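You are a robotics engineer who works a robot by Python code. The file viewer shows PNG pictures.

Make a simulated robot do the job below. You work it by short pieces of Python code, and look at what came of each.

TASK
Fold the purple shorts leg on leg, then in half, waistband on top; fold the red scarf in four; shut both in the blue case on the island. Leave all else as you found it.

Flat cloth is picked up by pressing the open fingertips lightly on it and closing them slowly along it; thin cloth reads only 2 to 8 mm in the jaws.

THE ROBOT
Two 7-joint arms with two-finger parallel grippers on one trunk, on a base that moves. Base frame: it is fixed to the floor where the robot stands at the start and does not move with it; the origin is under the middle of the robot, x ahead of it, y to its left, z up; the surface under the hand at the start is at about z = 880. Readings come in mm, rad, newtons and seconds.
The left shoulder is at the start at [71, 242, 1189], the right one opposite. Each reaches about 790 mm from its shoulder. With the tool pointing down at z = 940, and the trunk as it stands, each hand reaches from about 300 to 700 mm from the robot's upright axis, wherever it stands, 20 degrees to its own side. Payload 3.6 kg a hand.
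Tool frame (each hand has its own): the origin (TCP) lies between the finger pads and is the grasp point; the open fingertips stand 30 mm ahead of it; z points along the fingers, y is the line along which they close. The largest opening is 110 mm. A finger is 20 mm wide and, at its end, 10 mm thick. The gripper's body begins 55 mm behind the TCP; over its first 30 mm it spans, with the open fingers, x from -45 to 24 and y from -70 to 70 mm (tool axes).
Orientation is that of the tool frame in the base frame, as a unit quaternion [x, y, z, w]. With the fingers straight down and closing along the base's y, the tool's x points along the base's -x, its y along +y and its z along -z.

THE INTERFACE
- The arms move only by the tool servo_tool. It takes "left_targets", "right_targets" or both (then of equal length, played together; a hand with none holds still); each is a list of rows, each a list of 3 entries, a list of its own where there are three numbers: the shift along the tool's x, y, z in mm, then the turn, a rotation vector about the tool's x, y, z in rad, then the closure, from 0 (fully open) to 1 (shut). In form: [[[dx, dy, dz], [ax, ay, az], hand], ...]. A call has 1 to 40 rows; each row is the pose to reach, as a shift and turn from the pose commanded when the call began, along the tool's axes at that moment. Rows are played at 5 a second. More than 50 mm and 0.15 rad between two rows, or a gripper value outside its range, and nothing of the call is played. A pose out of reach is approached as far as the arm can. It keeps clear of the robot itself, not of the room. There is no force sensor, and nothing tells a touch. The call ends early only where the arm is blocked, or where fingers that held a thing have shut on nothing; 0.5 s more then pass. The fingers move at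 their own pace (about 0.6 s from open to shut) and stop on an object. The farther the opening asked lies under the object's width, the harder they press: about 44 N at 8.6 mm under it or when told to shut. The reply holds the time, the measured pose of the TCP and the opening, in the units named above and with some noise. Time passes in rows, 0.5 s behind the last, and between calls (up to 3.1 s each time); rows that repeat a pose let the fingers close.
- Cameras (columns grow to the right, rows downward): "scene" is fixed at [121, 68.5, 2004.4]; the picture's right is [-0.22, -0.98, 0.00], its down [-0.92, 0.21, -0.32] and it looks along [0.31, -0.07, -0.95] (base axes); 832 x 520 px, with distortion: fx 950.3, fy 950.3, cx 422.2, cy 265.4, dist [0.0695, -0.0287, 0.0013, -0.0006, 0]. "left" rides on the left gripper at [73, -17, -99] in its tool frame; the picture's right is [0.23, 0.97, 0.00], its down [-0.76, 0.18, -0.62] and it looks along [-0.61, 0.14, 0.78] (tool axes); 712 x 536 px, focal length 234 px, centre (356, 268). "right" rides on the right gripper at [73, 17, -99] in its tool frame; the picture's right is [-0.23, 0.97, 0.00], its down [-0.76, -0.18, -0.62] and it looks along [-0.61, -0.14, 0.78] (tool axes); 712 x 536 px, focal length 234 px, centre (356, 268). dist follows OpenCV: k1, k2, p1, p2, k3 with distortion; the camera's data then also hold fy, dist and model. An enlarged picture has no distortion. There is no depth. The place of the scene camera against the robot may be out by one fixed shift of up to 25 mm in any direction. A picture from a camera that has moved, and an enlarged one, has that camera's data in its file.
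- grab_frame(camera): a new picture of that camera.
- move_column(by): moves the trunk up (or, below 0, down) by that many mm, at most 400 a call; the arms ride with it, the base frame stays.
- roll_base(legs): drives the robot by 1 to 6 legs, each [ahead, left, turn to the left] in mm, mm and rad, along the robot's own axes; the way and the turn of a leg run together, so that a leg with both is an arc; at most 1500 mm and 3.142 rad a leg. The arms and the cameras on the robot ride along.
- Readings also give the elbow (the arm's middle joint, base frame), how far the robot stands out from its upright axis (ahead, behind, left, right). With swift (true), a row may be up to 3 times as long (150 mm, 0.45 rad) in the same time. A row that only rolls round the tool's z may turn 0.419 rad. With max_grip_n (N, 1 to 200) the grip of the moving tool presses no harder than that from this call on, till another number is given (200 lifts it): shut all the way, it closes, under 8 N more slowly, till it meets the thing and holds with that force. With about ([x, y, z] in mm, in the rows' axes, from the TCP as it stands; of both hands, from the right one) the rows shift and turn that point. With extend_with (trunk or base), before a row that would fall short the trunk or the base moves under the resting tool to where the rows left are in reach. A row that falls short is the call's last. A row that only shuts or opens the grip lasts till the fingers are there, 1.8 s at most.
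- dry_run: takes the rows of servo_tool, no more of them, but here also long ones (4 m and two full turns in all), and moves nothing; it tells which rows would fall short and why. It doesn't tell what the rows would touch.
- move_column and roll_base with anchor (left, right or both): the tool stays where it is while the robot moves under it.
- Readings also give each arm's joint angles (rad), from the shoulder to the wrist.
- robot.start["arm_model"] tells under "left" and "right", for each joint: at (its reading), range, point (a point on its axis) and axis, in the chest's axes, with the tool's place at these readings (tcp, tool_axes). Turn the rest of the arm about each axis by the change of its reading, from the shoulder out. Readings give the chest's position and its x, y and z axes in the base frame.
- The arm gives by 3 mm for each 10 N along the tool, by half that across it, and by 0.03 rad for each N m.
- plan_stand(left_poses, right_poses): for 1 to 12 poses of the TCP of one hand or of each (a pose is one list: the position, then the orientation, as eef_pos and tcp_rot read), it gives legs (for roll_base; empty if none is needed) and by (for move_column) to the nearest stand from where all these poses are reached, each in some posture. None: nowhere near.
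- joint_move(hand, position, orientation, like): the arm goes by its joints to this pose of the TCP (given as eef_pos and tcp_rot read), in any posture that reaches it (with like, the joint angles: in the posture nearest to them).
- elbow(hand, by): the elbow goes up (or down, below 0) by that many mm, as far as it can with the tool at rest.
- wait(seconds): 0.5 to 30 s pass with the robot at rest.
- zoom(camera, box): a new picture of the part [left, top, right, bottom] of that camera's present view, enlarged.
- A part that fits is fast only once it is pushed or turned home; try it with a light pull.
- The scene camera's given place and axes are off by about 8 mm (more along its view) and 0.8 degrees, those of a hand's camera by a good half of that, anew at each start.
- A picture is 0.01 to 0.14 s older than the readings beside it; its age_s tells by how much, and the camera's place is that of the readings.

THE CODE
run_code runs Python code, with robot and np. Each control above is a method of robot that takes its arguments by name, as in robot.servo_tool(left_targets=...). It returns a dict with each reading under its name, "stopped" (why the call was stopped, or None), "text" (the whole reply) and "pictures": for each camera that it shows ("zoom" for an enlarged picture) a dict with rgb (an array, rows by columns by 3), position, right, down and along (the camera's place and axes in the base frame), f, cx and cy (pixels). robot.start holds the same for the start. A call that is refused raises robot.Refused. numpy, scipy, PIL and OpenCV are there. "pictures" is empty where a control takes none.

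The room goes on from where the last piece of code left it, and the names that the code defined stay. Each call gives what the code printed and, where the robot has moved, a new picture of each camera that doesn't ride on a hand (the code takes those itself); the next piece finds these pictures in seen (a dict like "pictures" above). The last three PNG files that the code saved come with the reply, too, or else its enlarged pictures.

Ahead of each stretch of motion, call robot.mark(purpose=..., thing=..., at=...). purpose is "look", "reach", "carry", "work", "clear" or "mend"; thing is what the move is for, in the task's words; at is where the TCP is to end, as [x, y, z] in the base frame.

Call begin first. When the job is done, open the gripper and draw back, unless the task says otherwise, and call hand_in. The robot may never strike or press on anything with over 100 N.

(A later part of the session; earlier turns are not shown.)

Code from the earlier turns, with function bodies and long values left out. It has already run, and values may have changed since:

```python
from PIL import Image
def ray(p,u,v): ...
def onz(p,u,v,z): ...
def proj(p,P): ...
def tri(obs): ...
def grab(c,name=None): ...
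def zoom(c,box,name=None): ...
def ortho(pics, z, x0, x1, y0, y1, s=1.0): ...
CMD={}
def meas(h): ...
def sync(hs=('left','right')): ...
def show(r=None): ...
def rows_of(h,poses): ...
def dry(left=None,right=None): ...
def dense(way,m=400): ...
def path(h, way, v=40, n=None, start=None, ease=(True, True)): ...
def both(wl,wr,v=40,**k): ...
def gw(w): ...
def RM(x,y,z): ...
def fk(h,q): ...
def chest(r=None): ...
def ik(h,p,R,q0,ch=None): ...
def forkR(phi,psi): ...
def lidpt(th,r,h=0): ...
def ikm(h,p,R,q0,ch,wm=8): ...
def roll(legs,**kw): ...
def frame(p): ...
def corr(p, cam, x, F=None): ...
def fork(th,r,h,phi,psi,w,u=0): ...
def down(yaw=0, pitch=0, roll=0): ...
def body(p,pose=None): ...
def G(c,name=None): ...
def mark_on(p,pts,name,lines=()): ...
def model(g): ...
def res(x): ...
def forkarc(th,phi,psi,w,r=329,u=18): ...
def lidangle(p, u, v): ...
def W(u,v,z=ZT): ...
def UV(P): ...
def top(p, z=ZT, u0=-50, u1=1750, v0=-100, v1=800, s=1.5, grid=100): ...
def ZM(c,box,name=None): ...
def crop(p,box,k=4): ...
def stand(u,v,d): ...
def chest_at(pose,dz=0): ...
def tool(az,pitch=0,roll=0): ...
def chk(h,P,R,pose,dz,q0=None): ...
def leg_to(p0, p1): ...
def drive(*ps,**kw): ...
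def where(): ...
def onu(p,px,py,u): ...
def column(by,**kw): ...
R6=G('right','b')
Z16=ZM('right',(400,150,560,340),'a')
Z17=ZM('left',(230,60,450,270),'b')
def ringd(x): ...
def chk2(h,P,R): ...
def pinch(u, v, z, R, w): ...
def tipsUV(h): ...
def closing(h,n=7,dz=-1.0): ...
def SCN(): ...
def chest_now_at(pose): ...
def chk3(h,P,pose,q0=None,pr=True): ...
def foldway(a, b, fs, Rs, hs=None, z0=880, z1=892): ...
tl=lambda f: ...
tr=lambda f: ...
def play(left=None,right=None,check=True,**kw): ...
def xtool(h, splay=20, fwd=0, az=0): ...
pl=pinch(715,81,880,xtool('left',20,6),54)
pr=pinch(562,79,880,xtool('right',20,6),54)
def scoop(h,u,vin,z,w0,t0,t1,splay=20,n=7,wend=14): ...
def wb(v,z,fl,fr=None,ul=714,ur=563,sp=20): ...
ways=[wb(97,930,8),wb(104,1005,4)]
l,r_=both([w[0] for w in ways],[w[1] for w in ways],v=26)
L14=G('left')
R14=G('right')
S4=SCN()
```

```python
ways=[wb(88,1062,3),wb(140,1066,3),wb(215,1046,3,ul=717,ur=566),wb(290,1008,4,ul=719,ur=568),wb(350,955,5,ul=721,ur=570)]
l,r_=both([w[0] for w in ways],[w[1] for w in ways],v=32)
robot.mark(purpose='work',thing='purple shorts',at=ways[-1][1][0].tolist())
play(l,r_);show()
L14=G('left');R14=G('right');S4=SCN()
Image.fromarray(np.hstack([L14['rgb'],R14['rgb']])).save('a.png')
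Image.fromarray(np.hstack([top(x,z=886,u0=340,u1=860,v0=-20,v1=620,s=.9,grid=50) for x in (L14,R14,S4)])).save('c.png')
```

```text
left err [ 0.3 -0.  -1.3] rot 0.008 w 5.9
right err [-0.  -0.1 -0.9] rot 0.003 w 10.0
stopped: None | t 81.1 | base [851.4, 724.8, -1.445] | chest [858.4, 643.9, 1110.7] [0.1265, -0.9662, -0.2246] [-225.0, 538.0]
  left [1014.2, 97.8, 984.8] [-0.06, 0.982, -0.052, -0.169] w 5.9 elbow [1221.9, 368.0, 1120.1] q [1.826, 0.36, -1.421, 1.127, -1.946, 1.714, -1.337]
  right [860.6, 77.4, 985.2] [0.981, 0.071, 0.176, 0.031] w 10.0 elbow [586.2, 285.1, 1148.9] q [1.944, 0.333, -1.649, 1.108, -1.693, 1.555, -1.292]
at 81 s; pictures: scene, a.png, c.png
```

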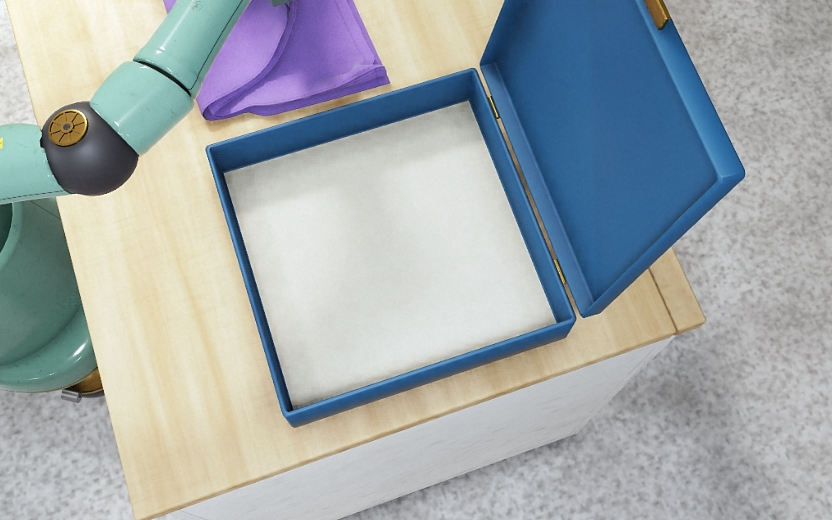

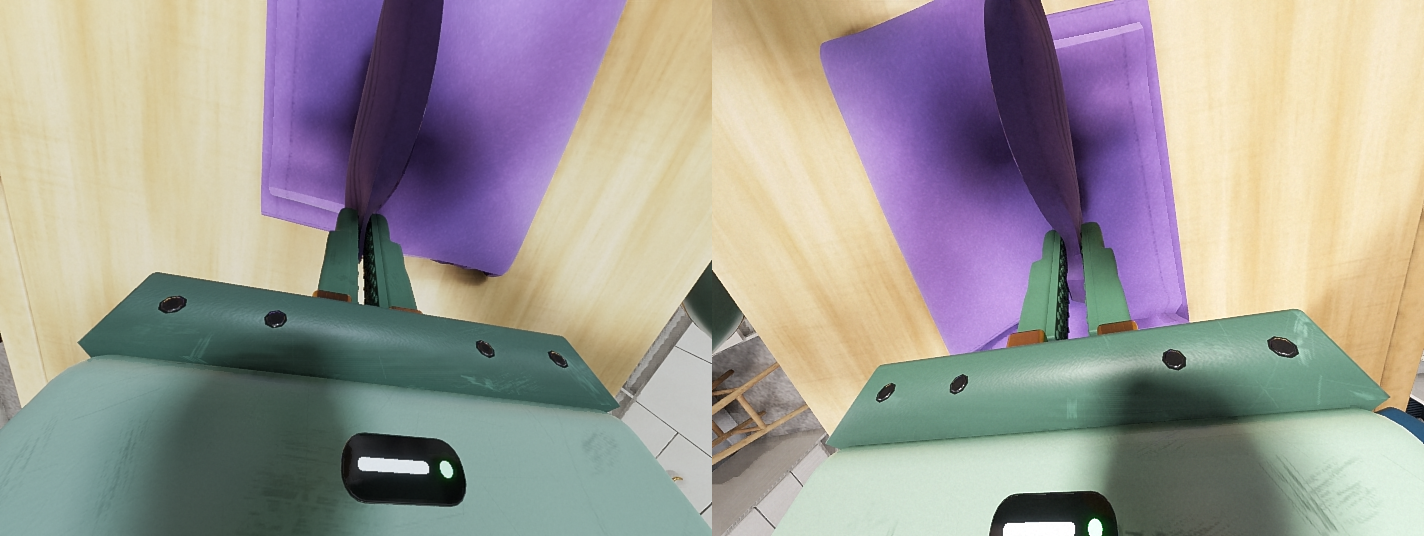

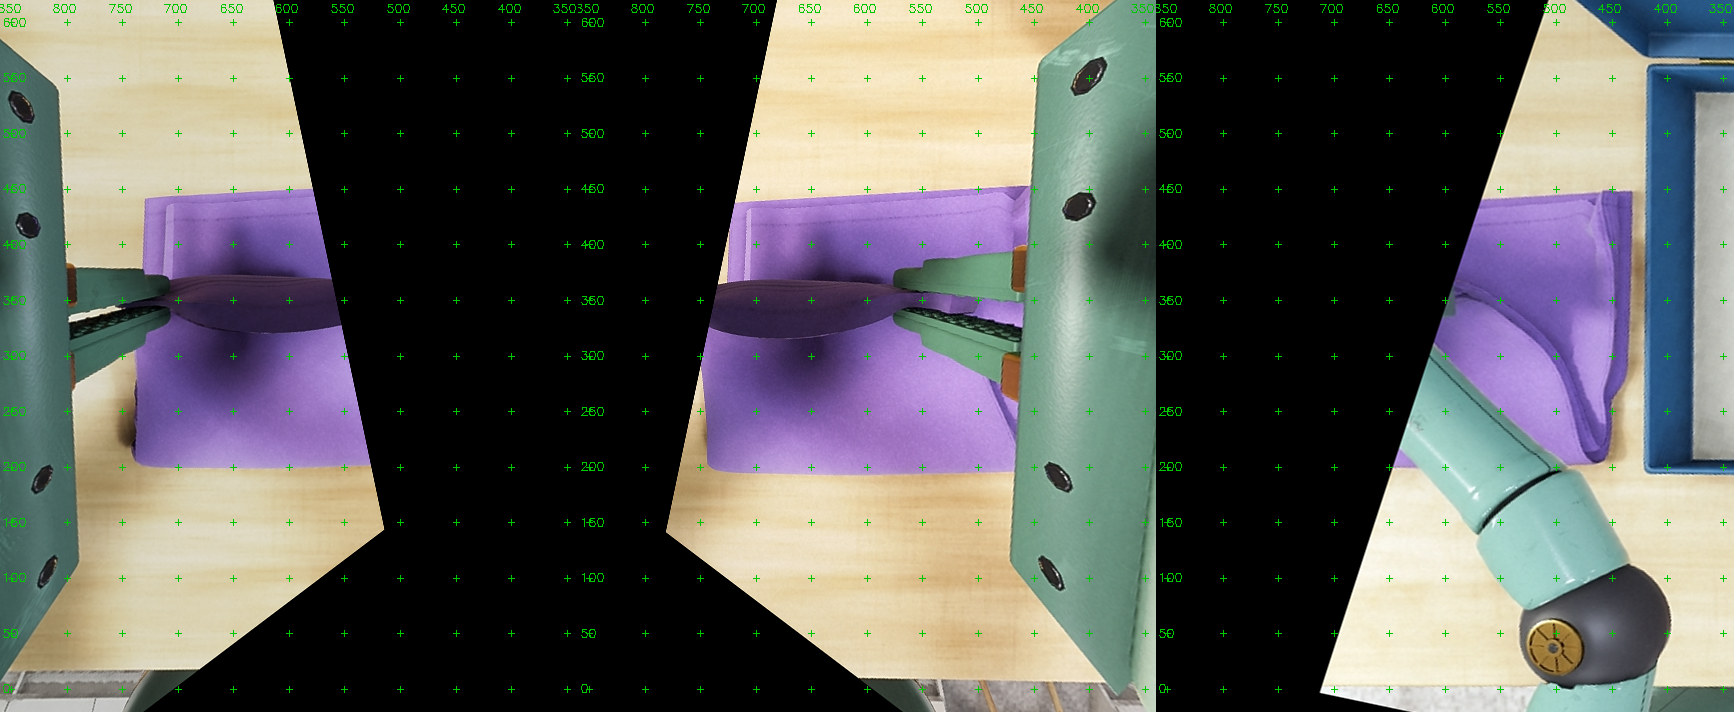

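```python
el=pinch(726,394,901,xtool('left',20,6),0);er=pinch(576,401,901,xtool('right',20,8),0)
l,r_=both([pinch(724,380,922,xtool('left',20,6),0),el],[pinch(574,385,922,xtool('right',20,7),0),er],v=20)
el2=pinch(726,418,903,xtool('left',20,13),56);er2=pinch(576,424,903,xtool('right',20,15),56)
l+=path('left',[el2],n=5,start=el);r_+=path('right',[er2],n=5,start=er)
robot.mark(purpose='work',thing='purple shorts',at=er[0].tolist())
play(l,r_);print(tipsUV('left'),tipsUV('right'))
L14=G('left');R14=G('right');S4=SCN()
Image.fromarray(np.hstack([L14['rgb'],R14['rgb']])).save('a.png')
```

```text
left err [-0.4  0.5 -1.1] rot 0.009 w 55.9
right err [ 0.  -0.9 -1. ] rot 0.004 w 55.9
[array([725.7, 389.9, 895.8]), array([725.6, 444.5, 907.9])] [array([575.9, 451.8, 909.1]), array([575.9, 397.7, 894.8])]
at 84 s; pictures: scene, a.png
```

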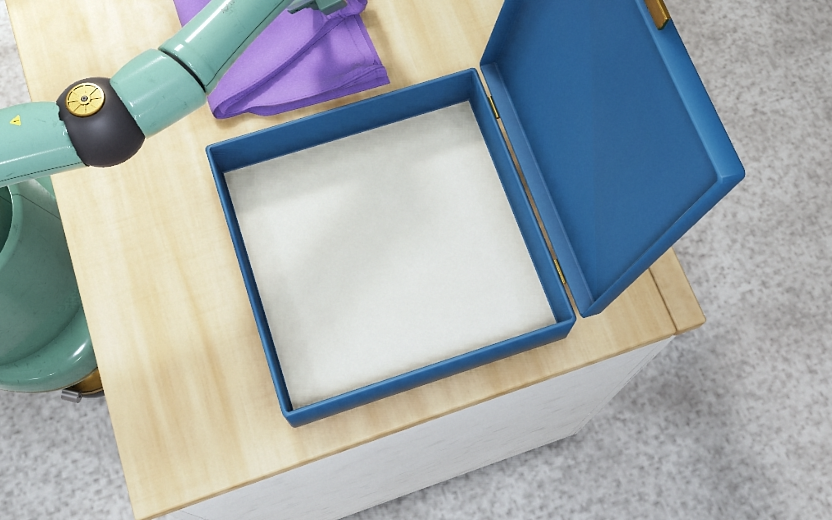

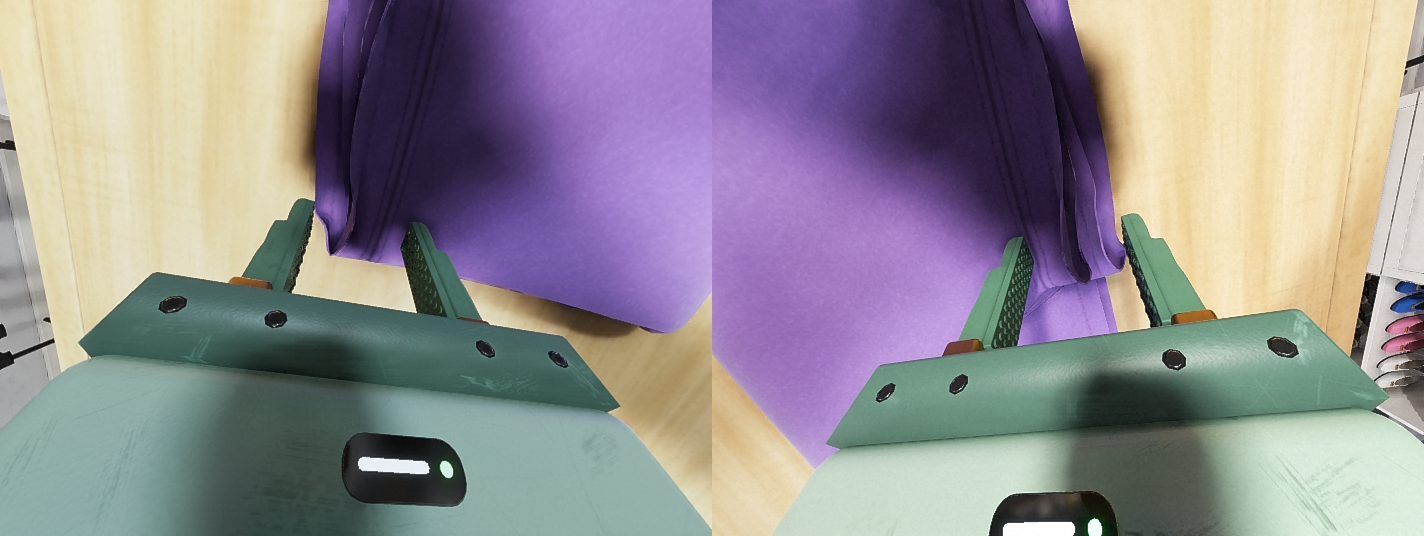

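```python
s1=(pinch(726,456,908,xtool('left',20,21),44),pinch(574,462,908,xtool('right',20,22),44))
s2=(pinch(724,440,965,xtool('left',20,20),50),pinch(570,446,965,xtool('right',20,20),50))
s3=(pinch(715,300,1040,xtool('left',18,8),66),pinch(525,305,1040,xtool('right',18,8),66))
robot.mark(purpose='work',thing='purple shorts',at=s1[1][0].tolist())
l,r_=both([s1[0]],[s1[1]],v=14,ease=(True,False))
l2=path('left',[s2[0],s3[0]],n=8,start=s1[0]);r2=path('right',[s2[1],s3[1]],n=8,start=s1[1])
print(dry(left=l+l2,right=r_+r2)['text'])
play(l,r_)
robot.mark(purpose='clear',thing='purple shorts',at=s3[1][0].tolist())
play(l2,r2);show()
L14=G('left');R14=G('right');S4=SCN()
Image.fromarray(np.hstack([L14['rgb'],R14['rgb']])).save('a.png')
Image.fromarray(np.hstack([top(x,z=892,u0=340,u1=860,v0=80,v1=620,s=.9,grid=50) for x in (L14,R14,S4)])).save('c.png')
```

```text
every row is in reach
left err [-0.2  0.7 -0.5] rot 0.005 w 43.7
right err [-0.4 -0.4 -0.5] rot 0.006 w 44.0
left err [-0.5  0.4 -0.8] rot 0.006 w 66.6
right err [-0.3 -0.3 -0.8] rot 0.008 w 65.9
stopped: None | t 87.8 | base [851.4, 724.9, -1.445] | chest [858.1, 644.4, 1112.1] [0.1265, -0.9665, -0.2233] [-225.0, 538.0]
  left [999.6, 148.5, 1070.2] [-0.055, 0.984, -0.077, -0.149] w 66.6 elbow [1243.0, 384.1, 1167.1] q [1.979, 0.436, -1.391, 1.388, -1.967, 1.836, -1.18]
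  right [810.7, 117.7, 1070.2] [0.982, 0.073, 0.163, 0.058] w 65.9 elbow [524.1, 310.8, 1200.0] q [2.135, 0.532, -1.646, 1.4, -1.698, 1.656, -1.215]
at 88 s; pictures: scene, a.png, c.png
```

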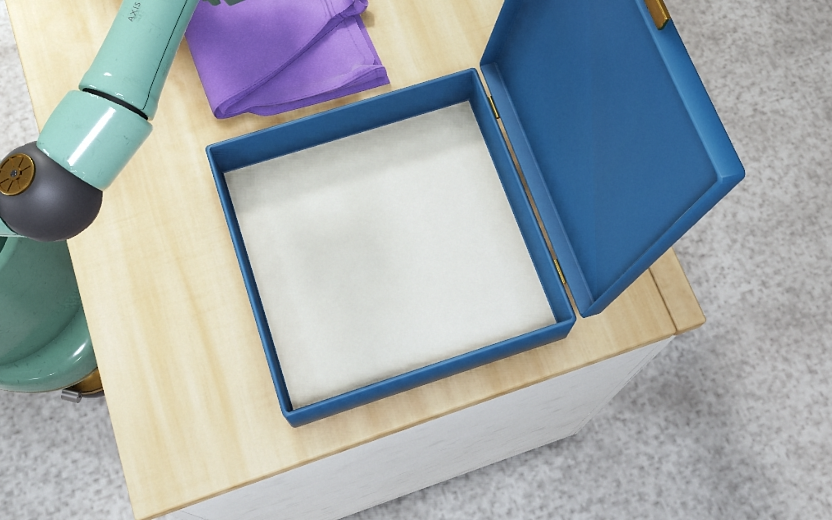

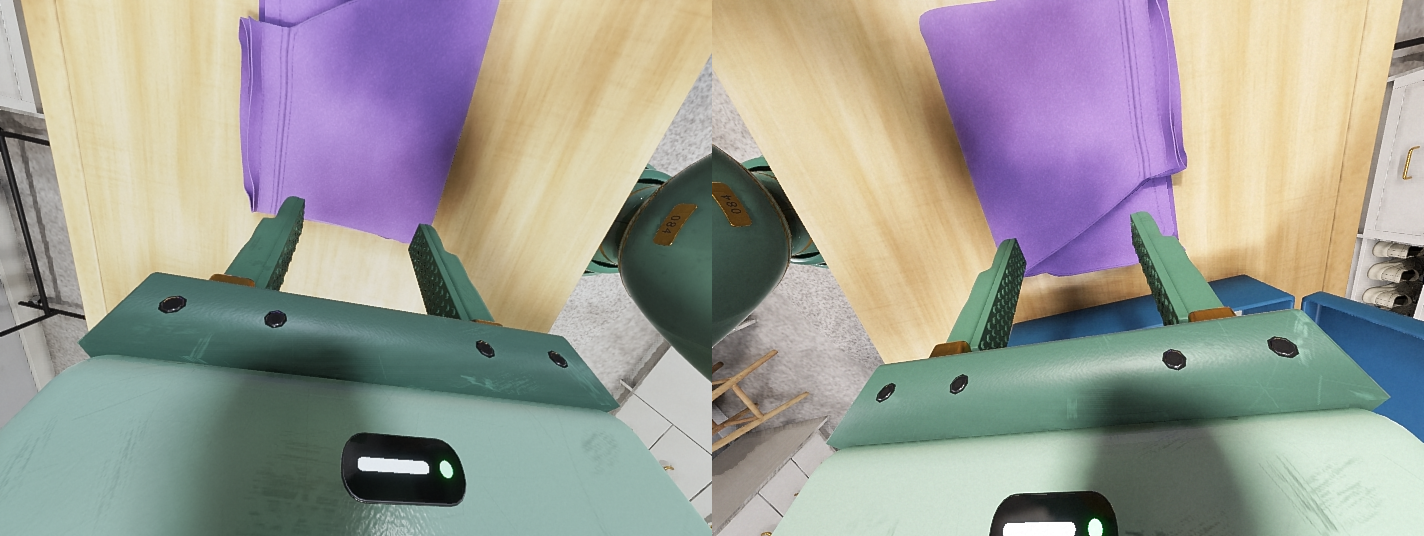

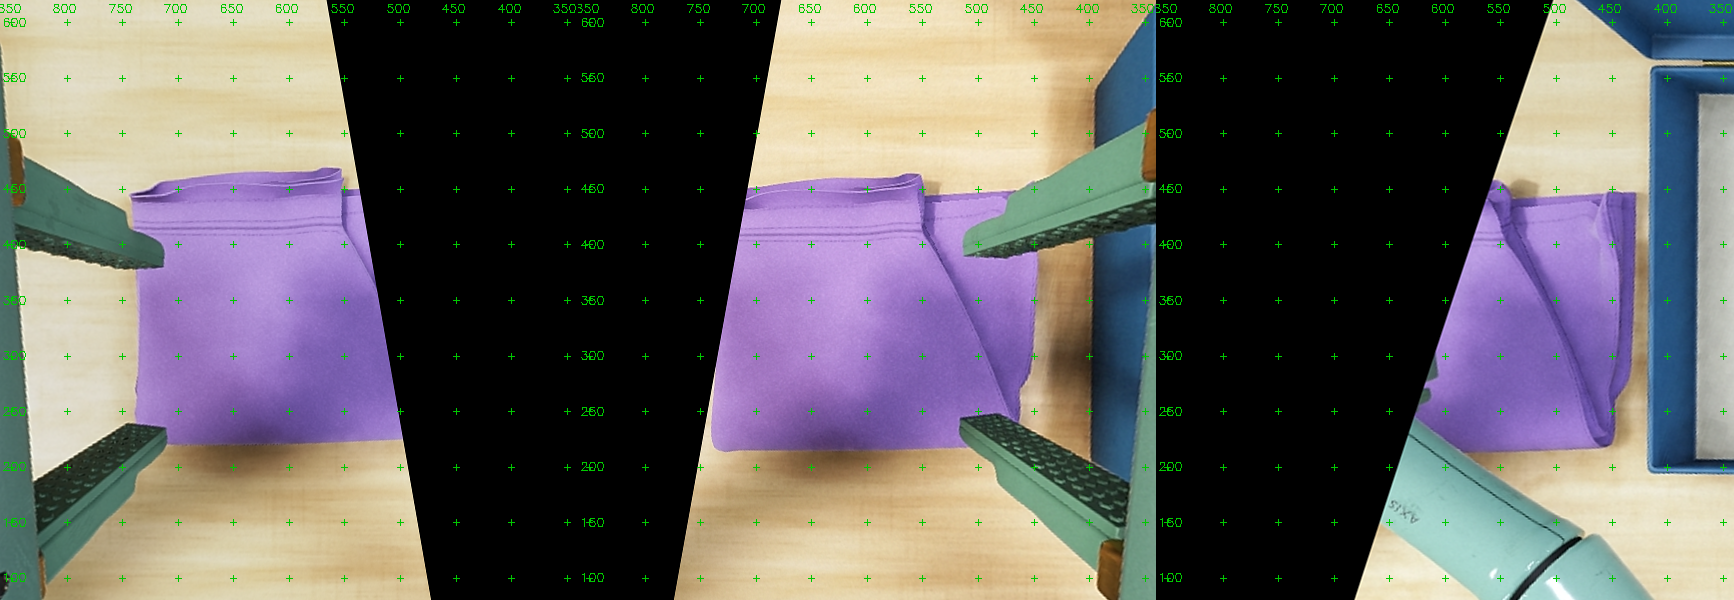

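```python
pl=pinch(712,243,883,xtool('left',12,11),64);pr=pinch(500,242,883,xtool('right',12,11),64)
robot.mark(purpose='reach',thing='purple shorts',at=pr[0].tolist())
l,r_=both([pinch(712,243,935,xtool('left',12,11),64),pl],[pinch(501,242,935,xtool('right',12,11),64),pr],v=30);play(l,r_);print(tipsUV('left'),tipsUV('right'))
L14=G('left');R14=G('right')
Image.fromarray(np.hstack([L14['rgb'],R14['rgb']])).save('a.png')
```

```text
left err [-0.1  1.   0.4] rot 0.005 w 63.3
right err [ 0.1 -0.1  2.4] rot 0.008 w 65.9
[array([712. , 210.8, 877.4]), array([711.9, 273. , 889.2])] [array([500.1, 274.4, 891.5]), array([500.4, 209.7, 879.1])]
at 90 s; pictures: scene, a.png
```

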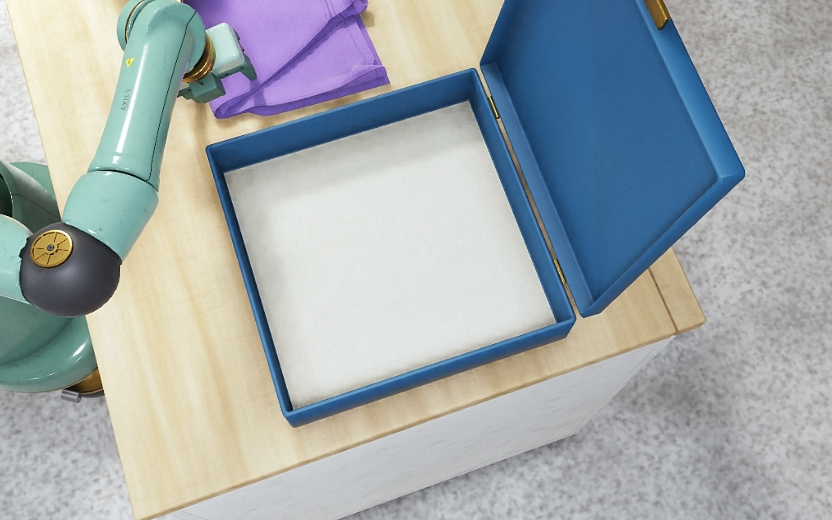

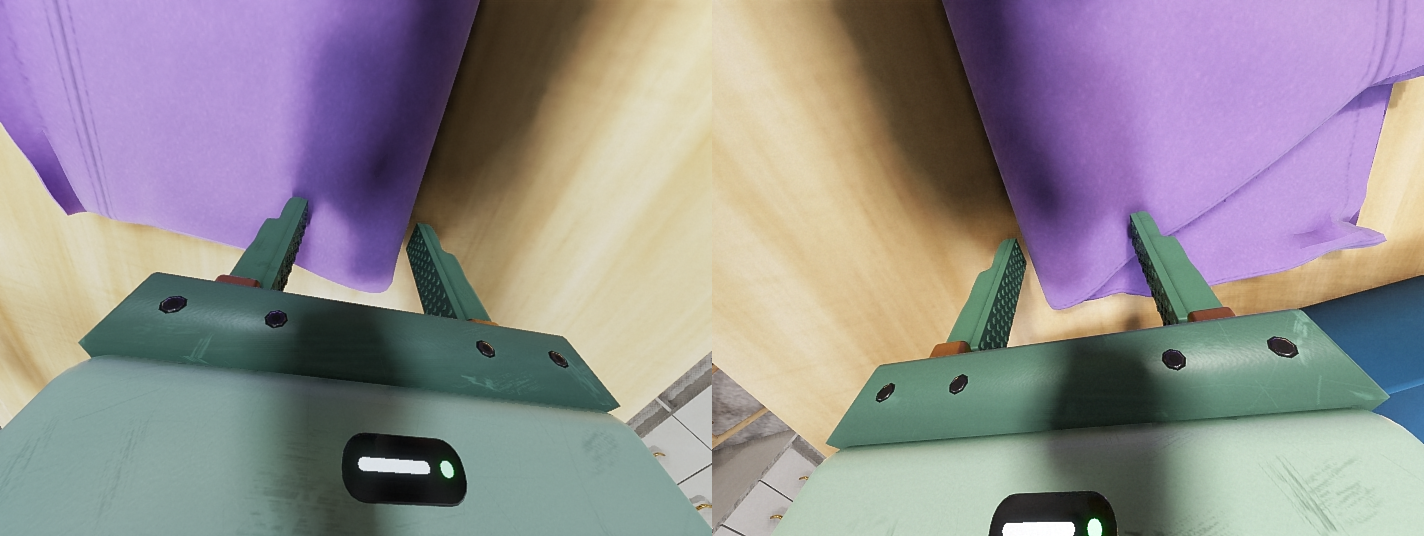

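```python
robot.mark(purpose='reach',thing='purple shorts',at=CMD['right'][0].tolist())
play(scoop('left',712,272,882.5,63,11,26,splay=12,n=8,wend=18),scoop('right',500,273,883.5,65,11,26,splay=12,n=8,wend=18));print(tipsUV('left'),tipsUV('right'))
L14=ZM('left',(180,60,560,350));R14=ZM('right',(180,60,560,350))
Image.fromarray(np.hstack([L14['rgb'],R14['rgb']])).save('a.png')
```

```text
left err [-1.   0.9  3.5] rot 0.007 w 8.9
right err [0.4 0.6 2. ] rot 0.008 w 9.2
[array([711. , 258.1, 884.1]), array([711. , 266.1, 888.1])] [array([500.6, 267.8, 887.7]), array([500.6, 259.6, 883.6])]
at 93 s; pictures: scene, a.png
```

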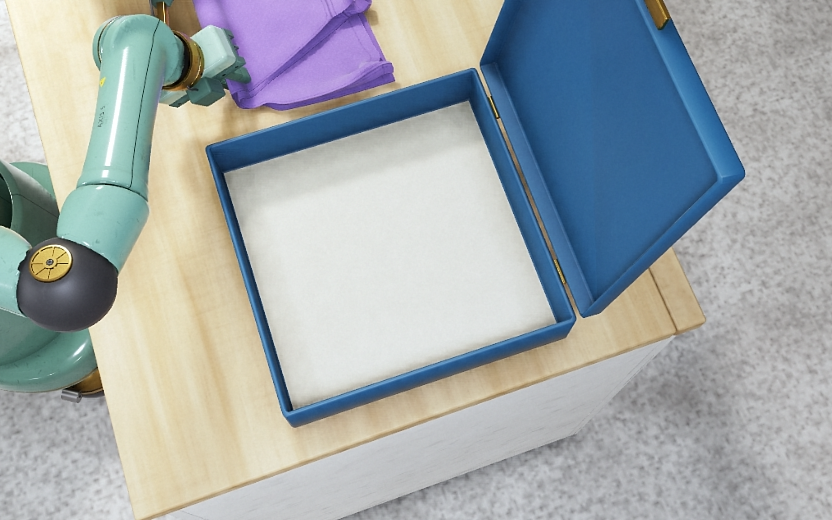

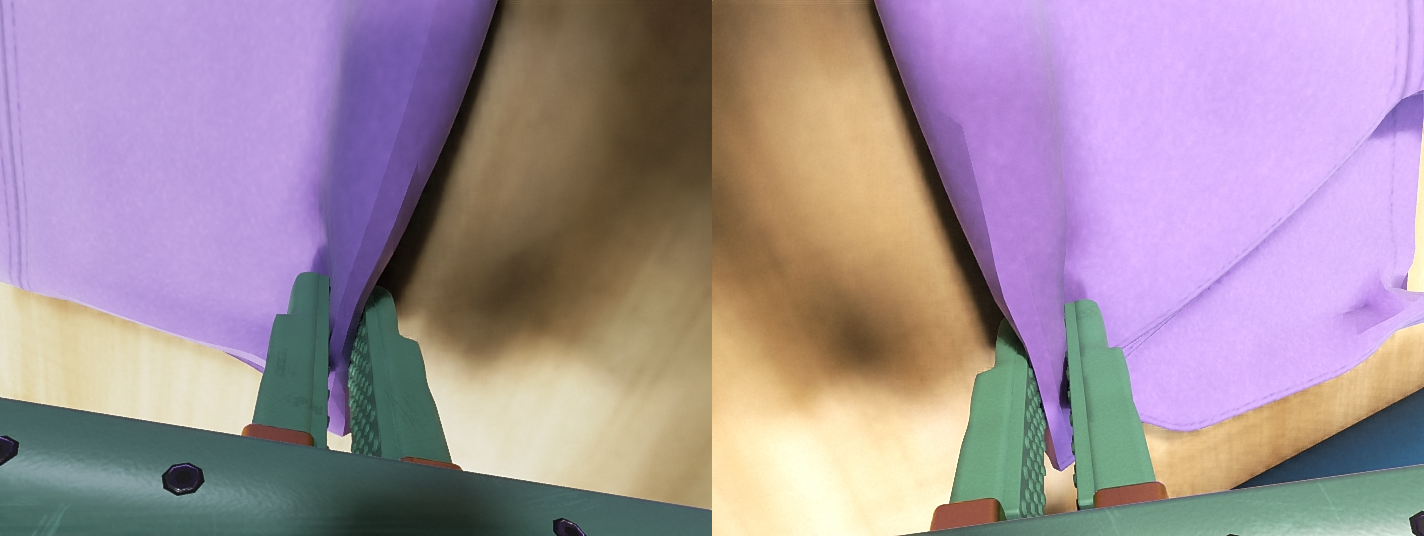

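```python
def bw(v,z,f,du=0,sp=12,w=0): return pinch(711+du,v,z,xtool('left',sp,f),w),pinch(501+du,v,z,xtool('right',sp,f),w)
ways=[bw(275,935,24),bw(330,1020,18),bw(385,1100,14),bw(395,1178,14)]
l,r_=both([w[0] for w in ways],[w[1] for w in ways],v=34)
robot.mark(purpose='carry',thing='purple shorts',at=ways[-1][1][0].tolist())
play(l,r_);show()
L14=G('left');R14=G('right')
Image.fromarray(np.hstack([L14['rgb'],R14['rgb']])).save('a.png')
```

```text
Traceback (most recent call last):
  File "code49", line 6, in <module>
    play(l,r_);show()
    ~~~~^^^^^^
  File "code36", line 9, in play
    if 'every row is in reach' not in t: raise RuntimeError('not played: '+t)
                                         ^^^^^^^^^^^^^^^^^^^^^^^^^^^^^^^^^^^^
RuntimeError: not played: left hand would fall short: row 11, 12 (row 11: the arm is stretched; short by 22.0 mm and 0.0 rad; no clear posture reaches the last pose from here; it does with the base 100.0 mm ahead and 0.0 to the left; it does with the tool turned by [-0.506, -0.035, 0.105] rad about the base axes; with extend_with the robot looks for a place from which the rows are in reach)
right hand would fall short: row 11, 12 (row 11: the arm is stretched; short by 4.0 mm and 0.0 rad; the last pose is in reach with the trunk moved by 100.0 mm; with extend_with the robot looks for a place from which the rows are in reach)
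at 93 s; pictures: scene
```

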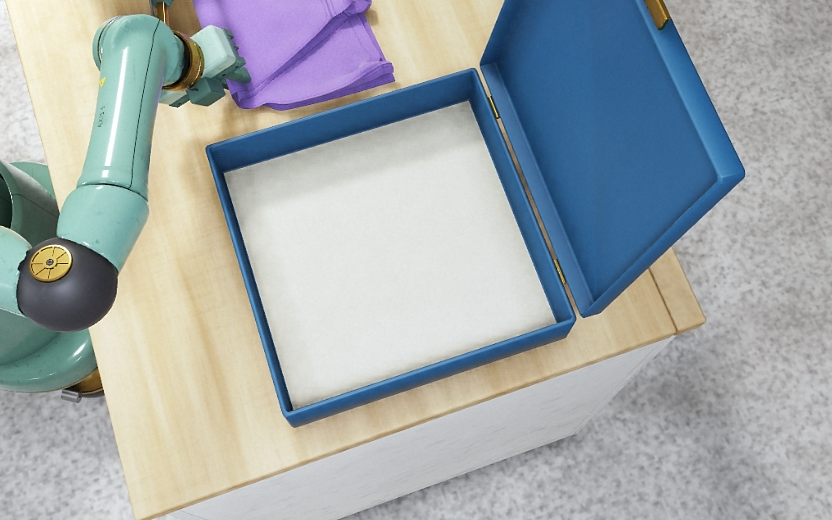

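```python
ways=[bw(275,935,26),bw(325,1020,26),bw(365,1100,26),bw(372,1178,26)]
l,r_=both([w[0] for w in ways],[w[1] for w in ways],v=34)
robot.mark(purpose='carry',thing='purple shorts',at=ways[-1][1][0].tolist())
play(l,r_);show()
L14=G('left');R14=G('right')
Image.fromarray(np.hstack([L14['rgb'],R14['rgb']])).save('a.png')
Image.fromarray(top(R14,z=953,u0=-50,u1=560,v0=80,v1=720,s=.9,grid=50)).save('c.png')
```

```text
left err [-0.5 -0.7 -1.1] rot 0.006 w 8.5
right err [-0.3 -0.5 -1.2] rot 0.004 w 8.5
stopped: None | t 96.2 | base [851.4, 724.8, -1.445] | chest [858.3, 644.1, 1111.8] [0.1265, -0.9664, -0.2239] [-225.0, 538.0]
  left [1000.6, 84.3, 1205.0] [-0.043, 0.968, -0.23, -0.087] w 8.5 elbow [1175.9, 387.8, 1248.9] q [2.257, 0.222, -1.461, 0.974, -2.061, 1.845, -1.395]
  right [797.7, 57.6, 1204.9] [0.965, 0.087, 0.118, 0.216] w 8.5 elbow [563.0, 329.9, 1265.0] q [2.36, 0.391, -1.677, 1.073, -1.81, 1.717, -1.435]
at 97 s; pictures: scene, a.png, c.png
```

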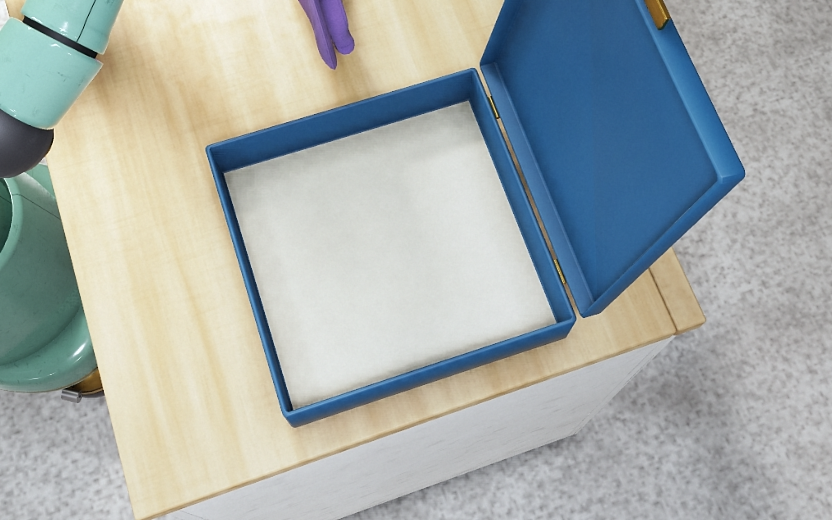

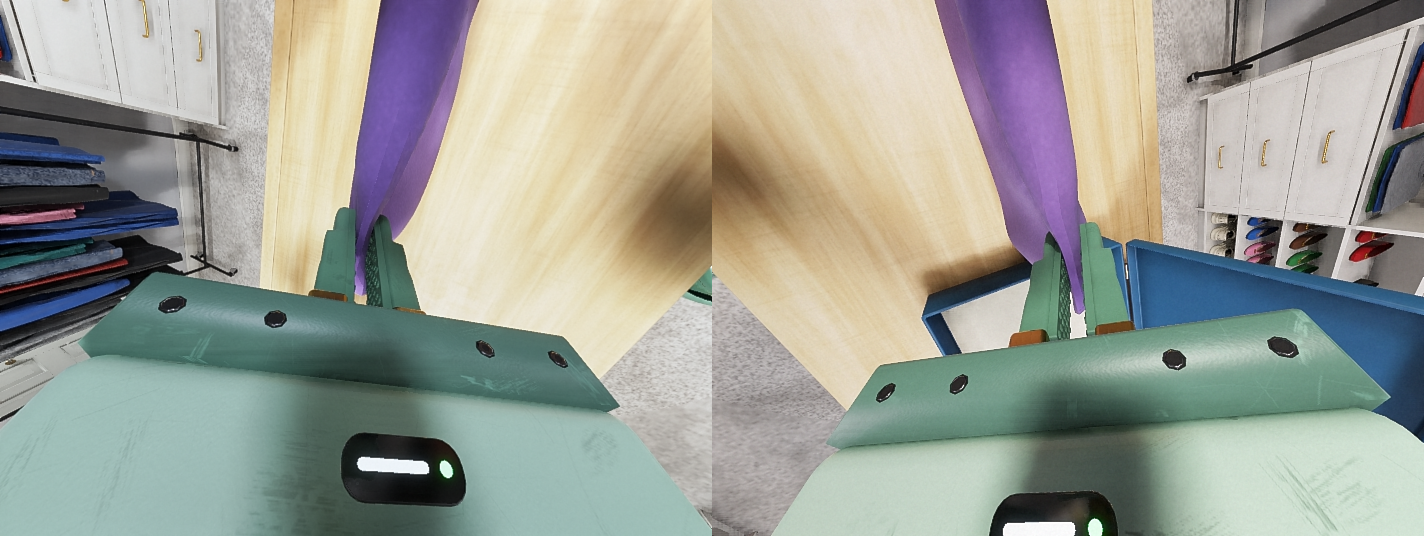

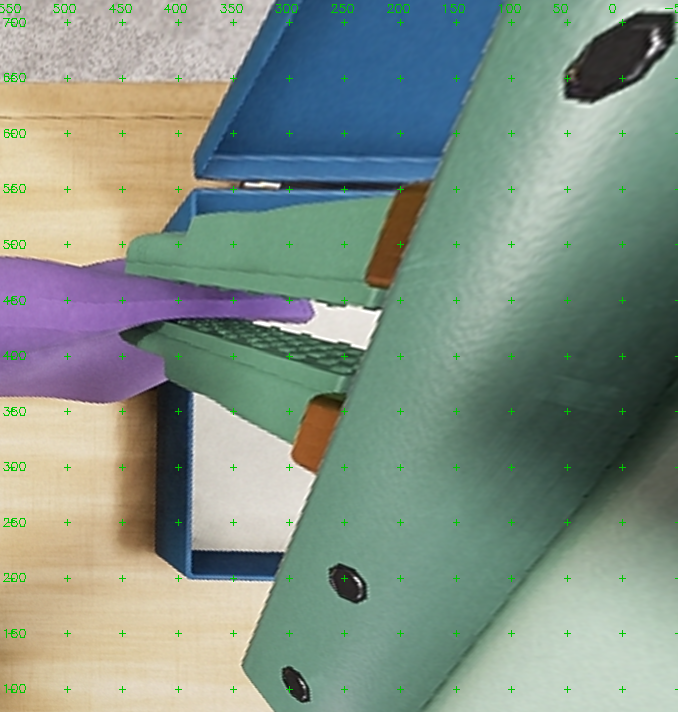

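```python
def keepgrip(f,*a,**k):
    g={h:CMD[h][2] for h in CMD};r=f(*a,**k)
    for h in g: CMD[h]=(CMD[h][0],CMD[h][1],g[h])
    return r
robot.mark(purpose='carry',thing='purple shorts',at=W(125,375,1205).tolist())
drive(stand(268,-290,-0.3));print(tipsUV('left'),tipsUV('right'),CMD['left'][2])
L14=G('left');R14=G('right');S4=SCN()
Image.fromarray(np.hstack([L14['rgb'],R14['rgb']])).save('a.png')
Image.fromarray(np.hstack([top(x,z=953,u0=-50,u1=500,v0=80,v1=720,s=.9,grid=50) for x in (L14,R14,S4)])).save('c.png')
```

```text
stopped: None | t 100.3 | base [481.1, 666.7, -1.44] | chest [493.0, 588.7, 1111.6] [0.1246, -0.9666, -0.224] [-225.0, 538.0]
  left [634.7, 29.0, 1205.2] [-0.039, 0.969, -0.229, -0.088] w 8.5 elbow [810.1, 331.9, 1248.9] q [2.257, 0.222, -1.461, 0.97, -2.058, 1.847, -1.403]
  right [431.7, 2.3, 1204.6] [0.965, 0.087, 0.118, 0.216] w 8.5 elbow [195.9, 275.2, 1265.2] q [2.358, 0.391, -1.677, 1.073, -1.81, 1.717, -1.435]
stand u,v,d [ 269.2 -286.6] -0.0
[array([ 340.3,  375.6, 1175.3]), array([ 340.3,  383.2, 1179. ])] [array([ 130.6,  383.1, 1178.4]), array([ 130.6,  375.4, 1174.7])] 1.0
at 102 s; pictures: scene, a.png, c.png
```

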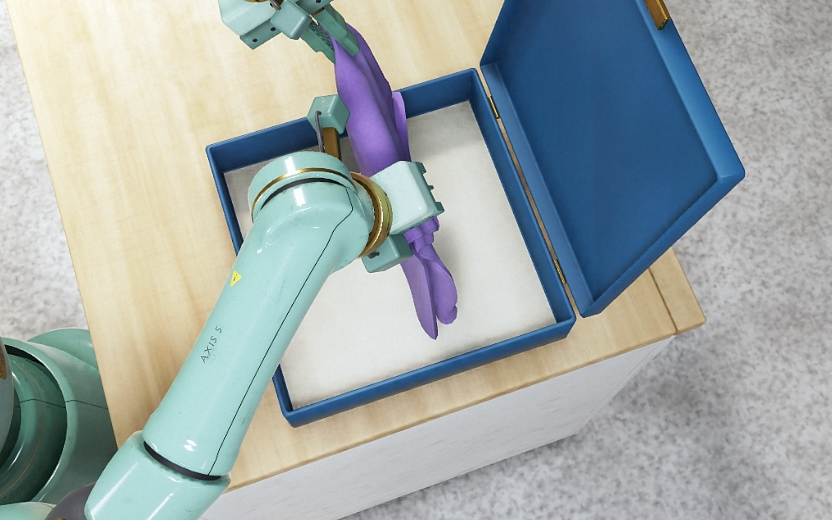

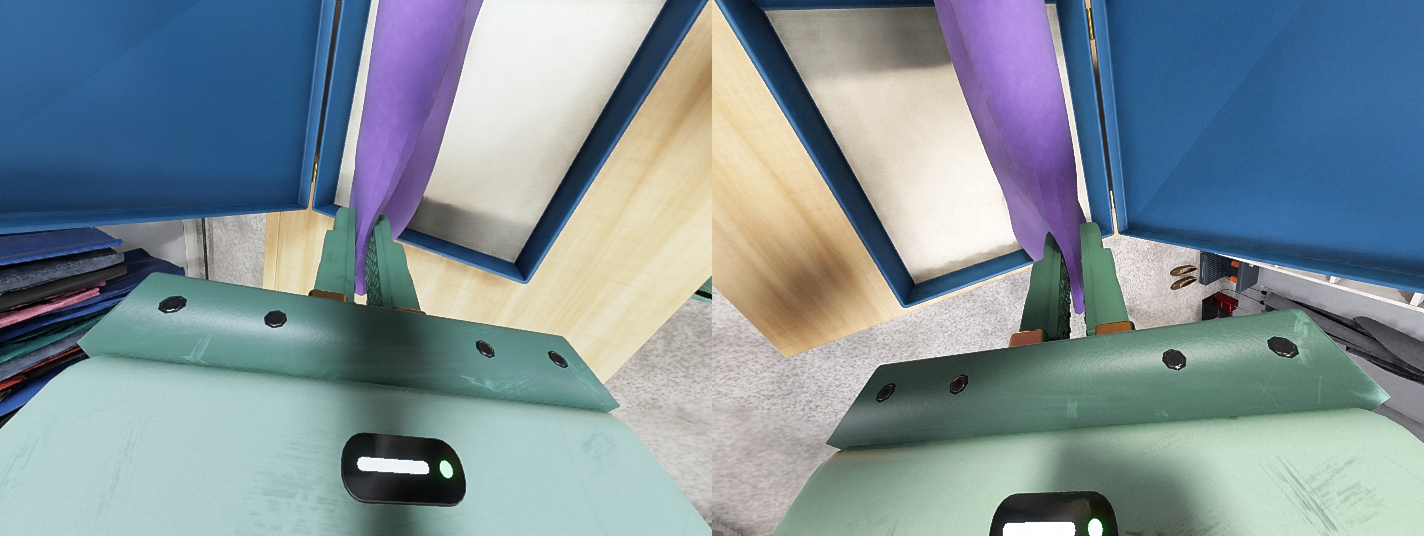

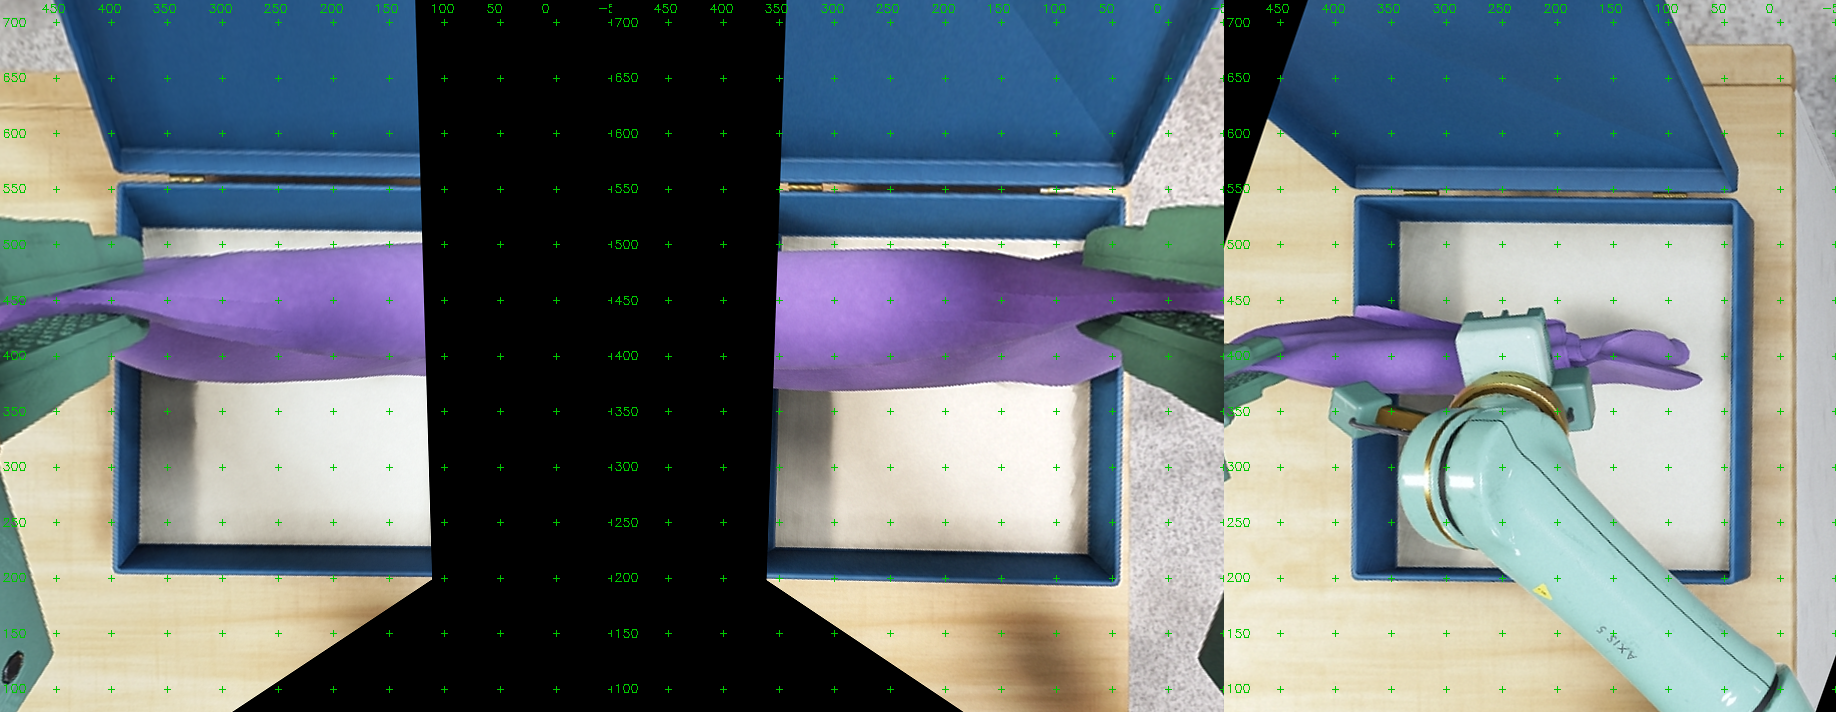

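```python
du=-372
ways=[bw(445,1125,31,du),bw(452,1088,31,du),bw(425,1048,27,du),bw(375,992,19,du),bw(320,942,10,du),bw(283,914,4,du)]
l,r_=both([w[0] for w in ways],[w[1] for w in ways],v=28)
robot.mark(purpose='carry',thing='purple shorts',at=ways[-1][1][0].tolist())
play(l,r_);print(tipsUV('left'),tipsUV('right'))
L14=G('left');R14=G('right');S4=SCN()
Image.fromarray(np.hstack([L14['rgb'],R14['rgb']])).save('a.png')
Image.fromarray(np.hstack([top(x,z=895,u0=-50,u1=500,v0=80,v1=720,s=.9,grid=50) for x in (L14,R14,S4)])).save('c.png')
```

```text
left err [-1.2  0.1  0.1] rot 0.003 w 8.1
right err [-1.2  0.5 -0.2] rot 0.004 w 8.1
[array([337.8, 278.7, 913.8]), array([337.8, 286.7, 914.3])] [array([128. , 286.5, 914.1]), array([128. , 278.4, 913.5])]
at 105 s; pictures: scene, a.png, c.png
```

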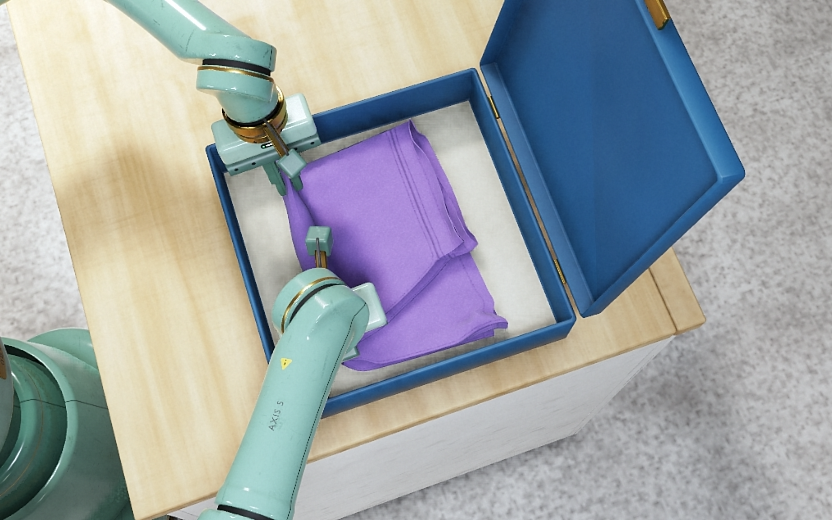

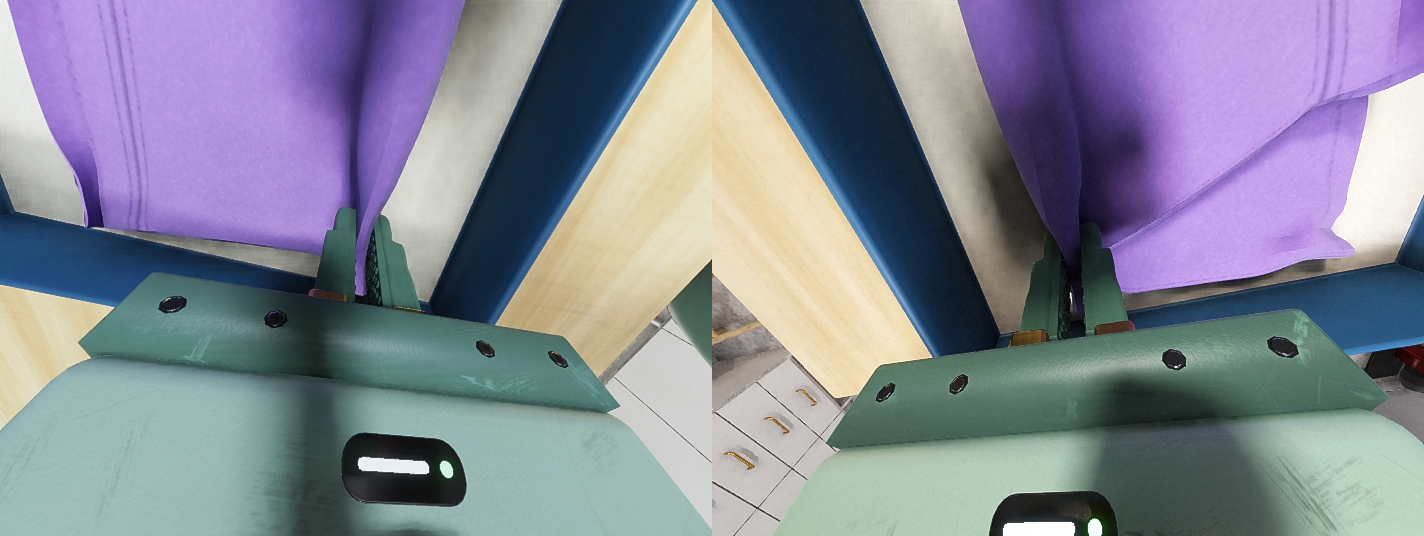

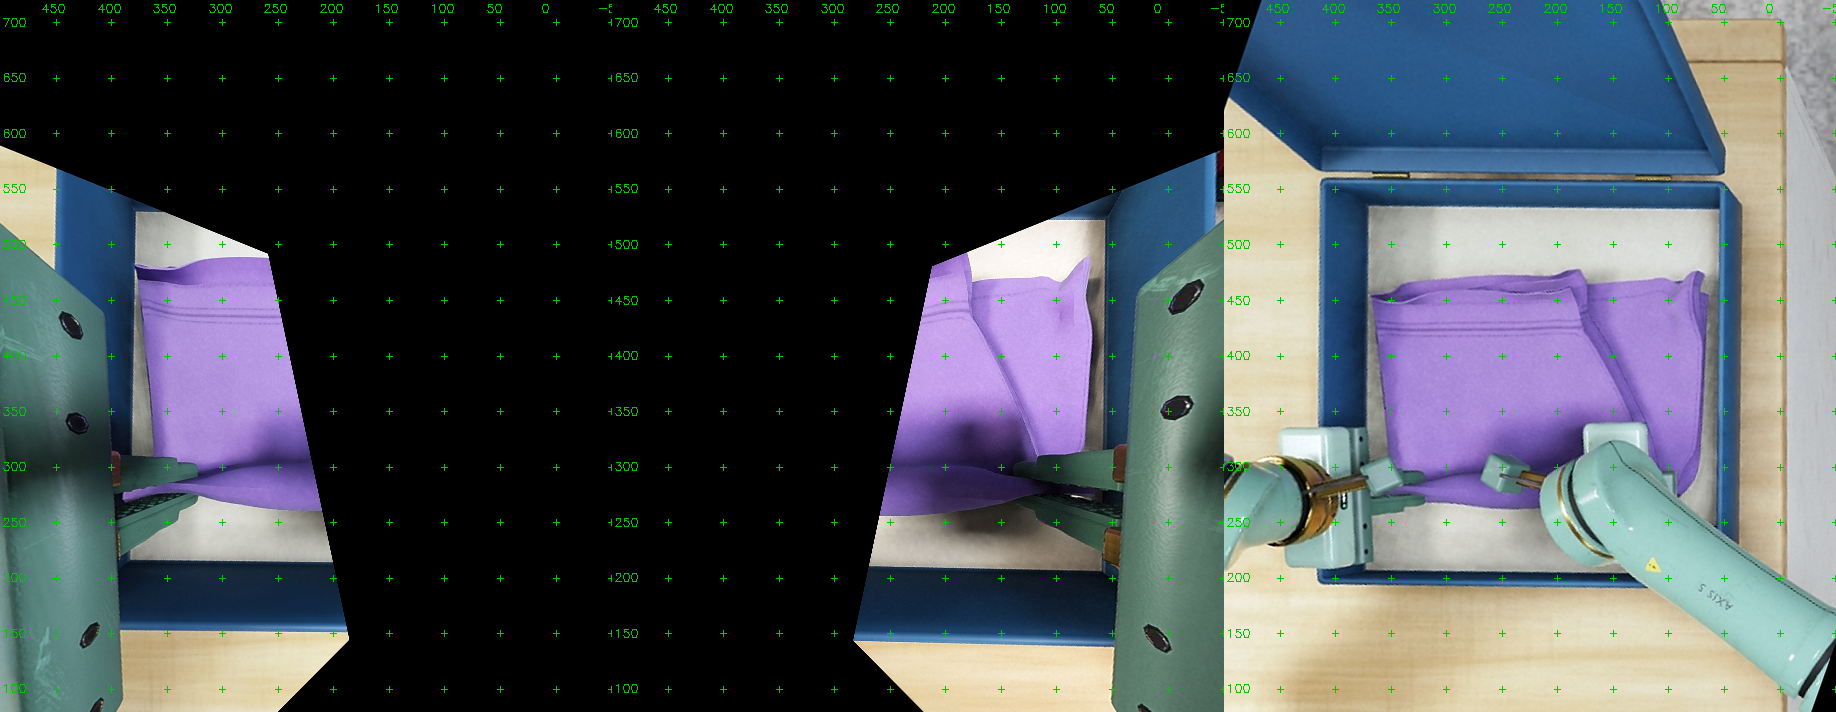

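```python
o=bw(262,909,2,du,w=44);u1=bw(254,935,2,du,w=36);u2=bw(245,1000,4,du,w=40)
robot.mark(purpose='clear',thing='purple shorts',at=u2[1][0].tolist())
l,r_=both([o[0]],[o[1]],v=6)
l+=path('left',[u1[0],u2[0]],n=4,start=o[0]);r_+=path('right',[u1[1],u2[1]],n=4,start=o[1])
play(l,r_)
L14=G('left');R14=G('right');S4=SCN()
Image.fromarray(np.hstack([L14['rgb'],R14['rgb']])).save('a.png')
def save_big(p,box,name,k=4): Image.fromarray(crop(p,box,k)).save(name+'.png')
Image.fromarray(np.hstack([top(x,z=900,u0=960,u1=1240,v0=20,v1=340,s=.45,grid=50) for x in (Z17,Z16,R6)])).save('c.png')
```

```text
left err [-0.1  0.3 -0.2] rot 0.004 w 39.2
right err [-0.8  0.2  0.2] rot 0.004 w 39.6
at 108 s; pictures: scene, a.png, c.png
```

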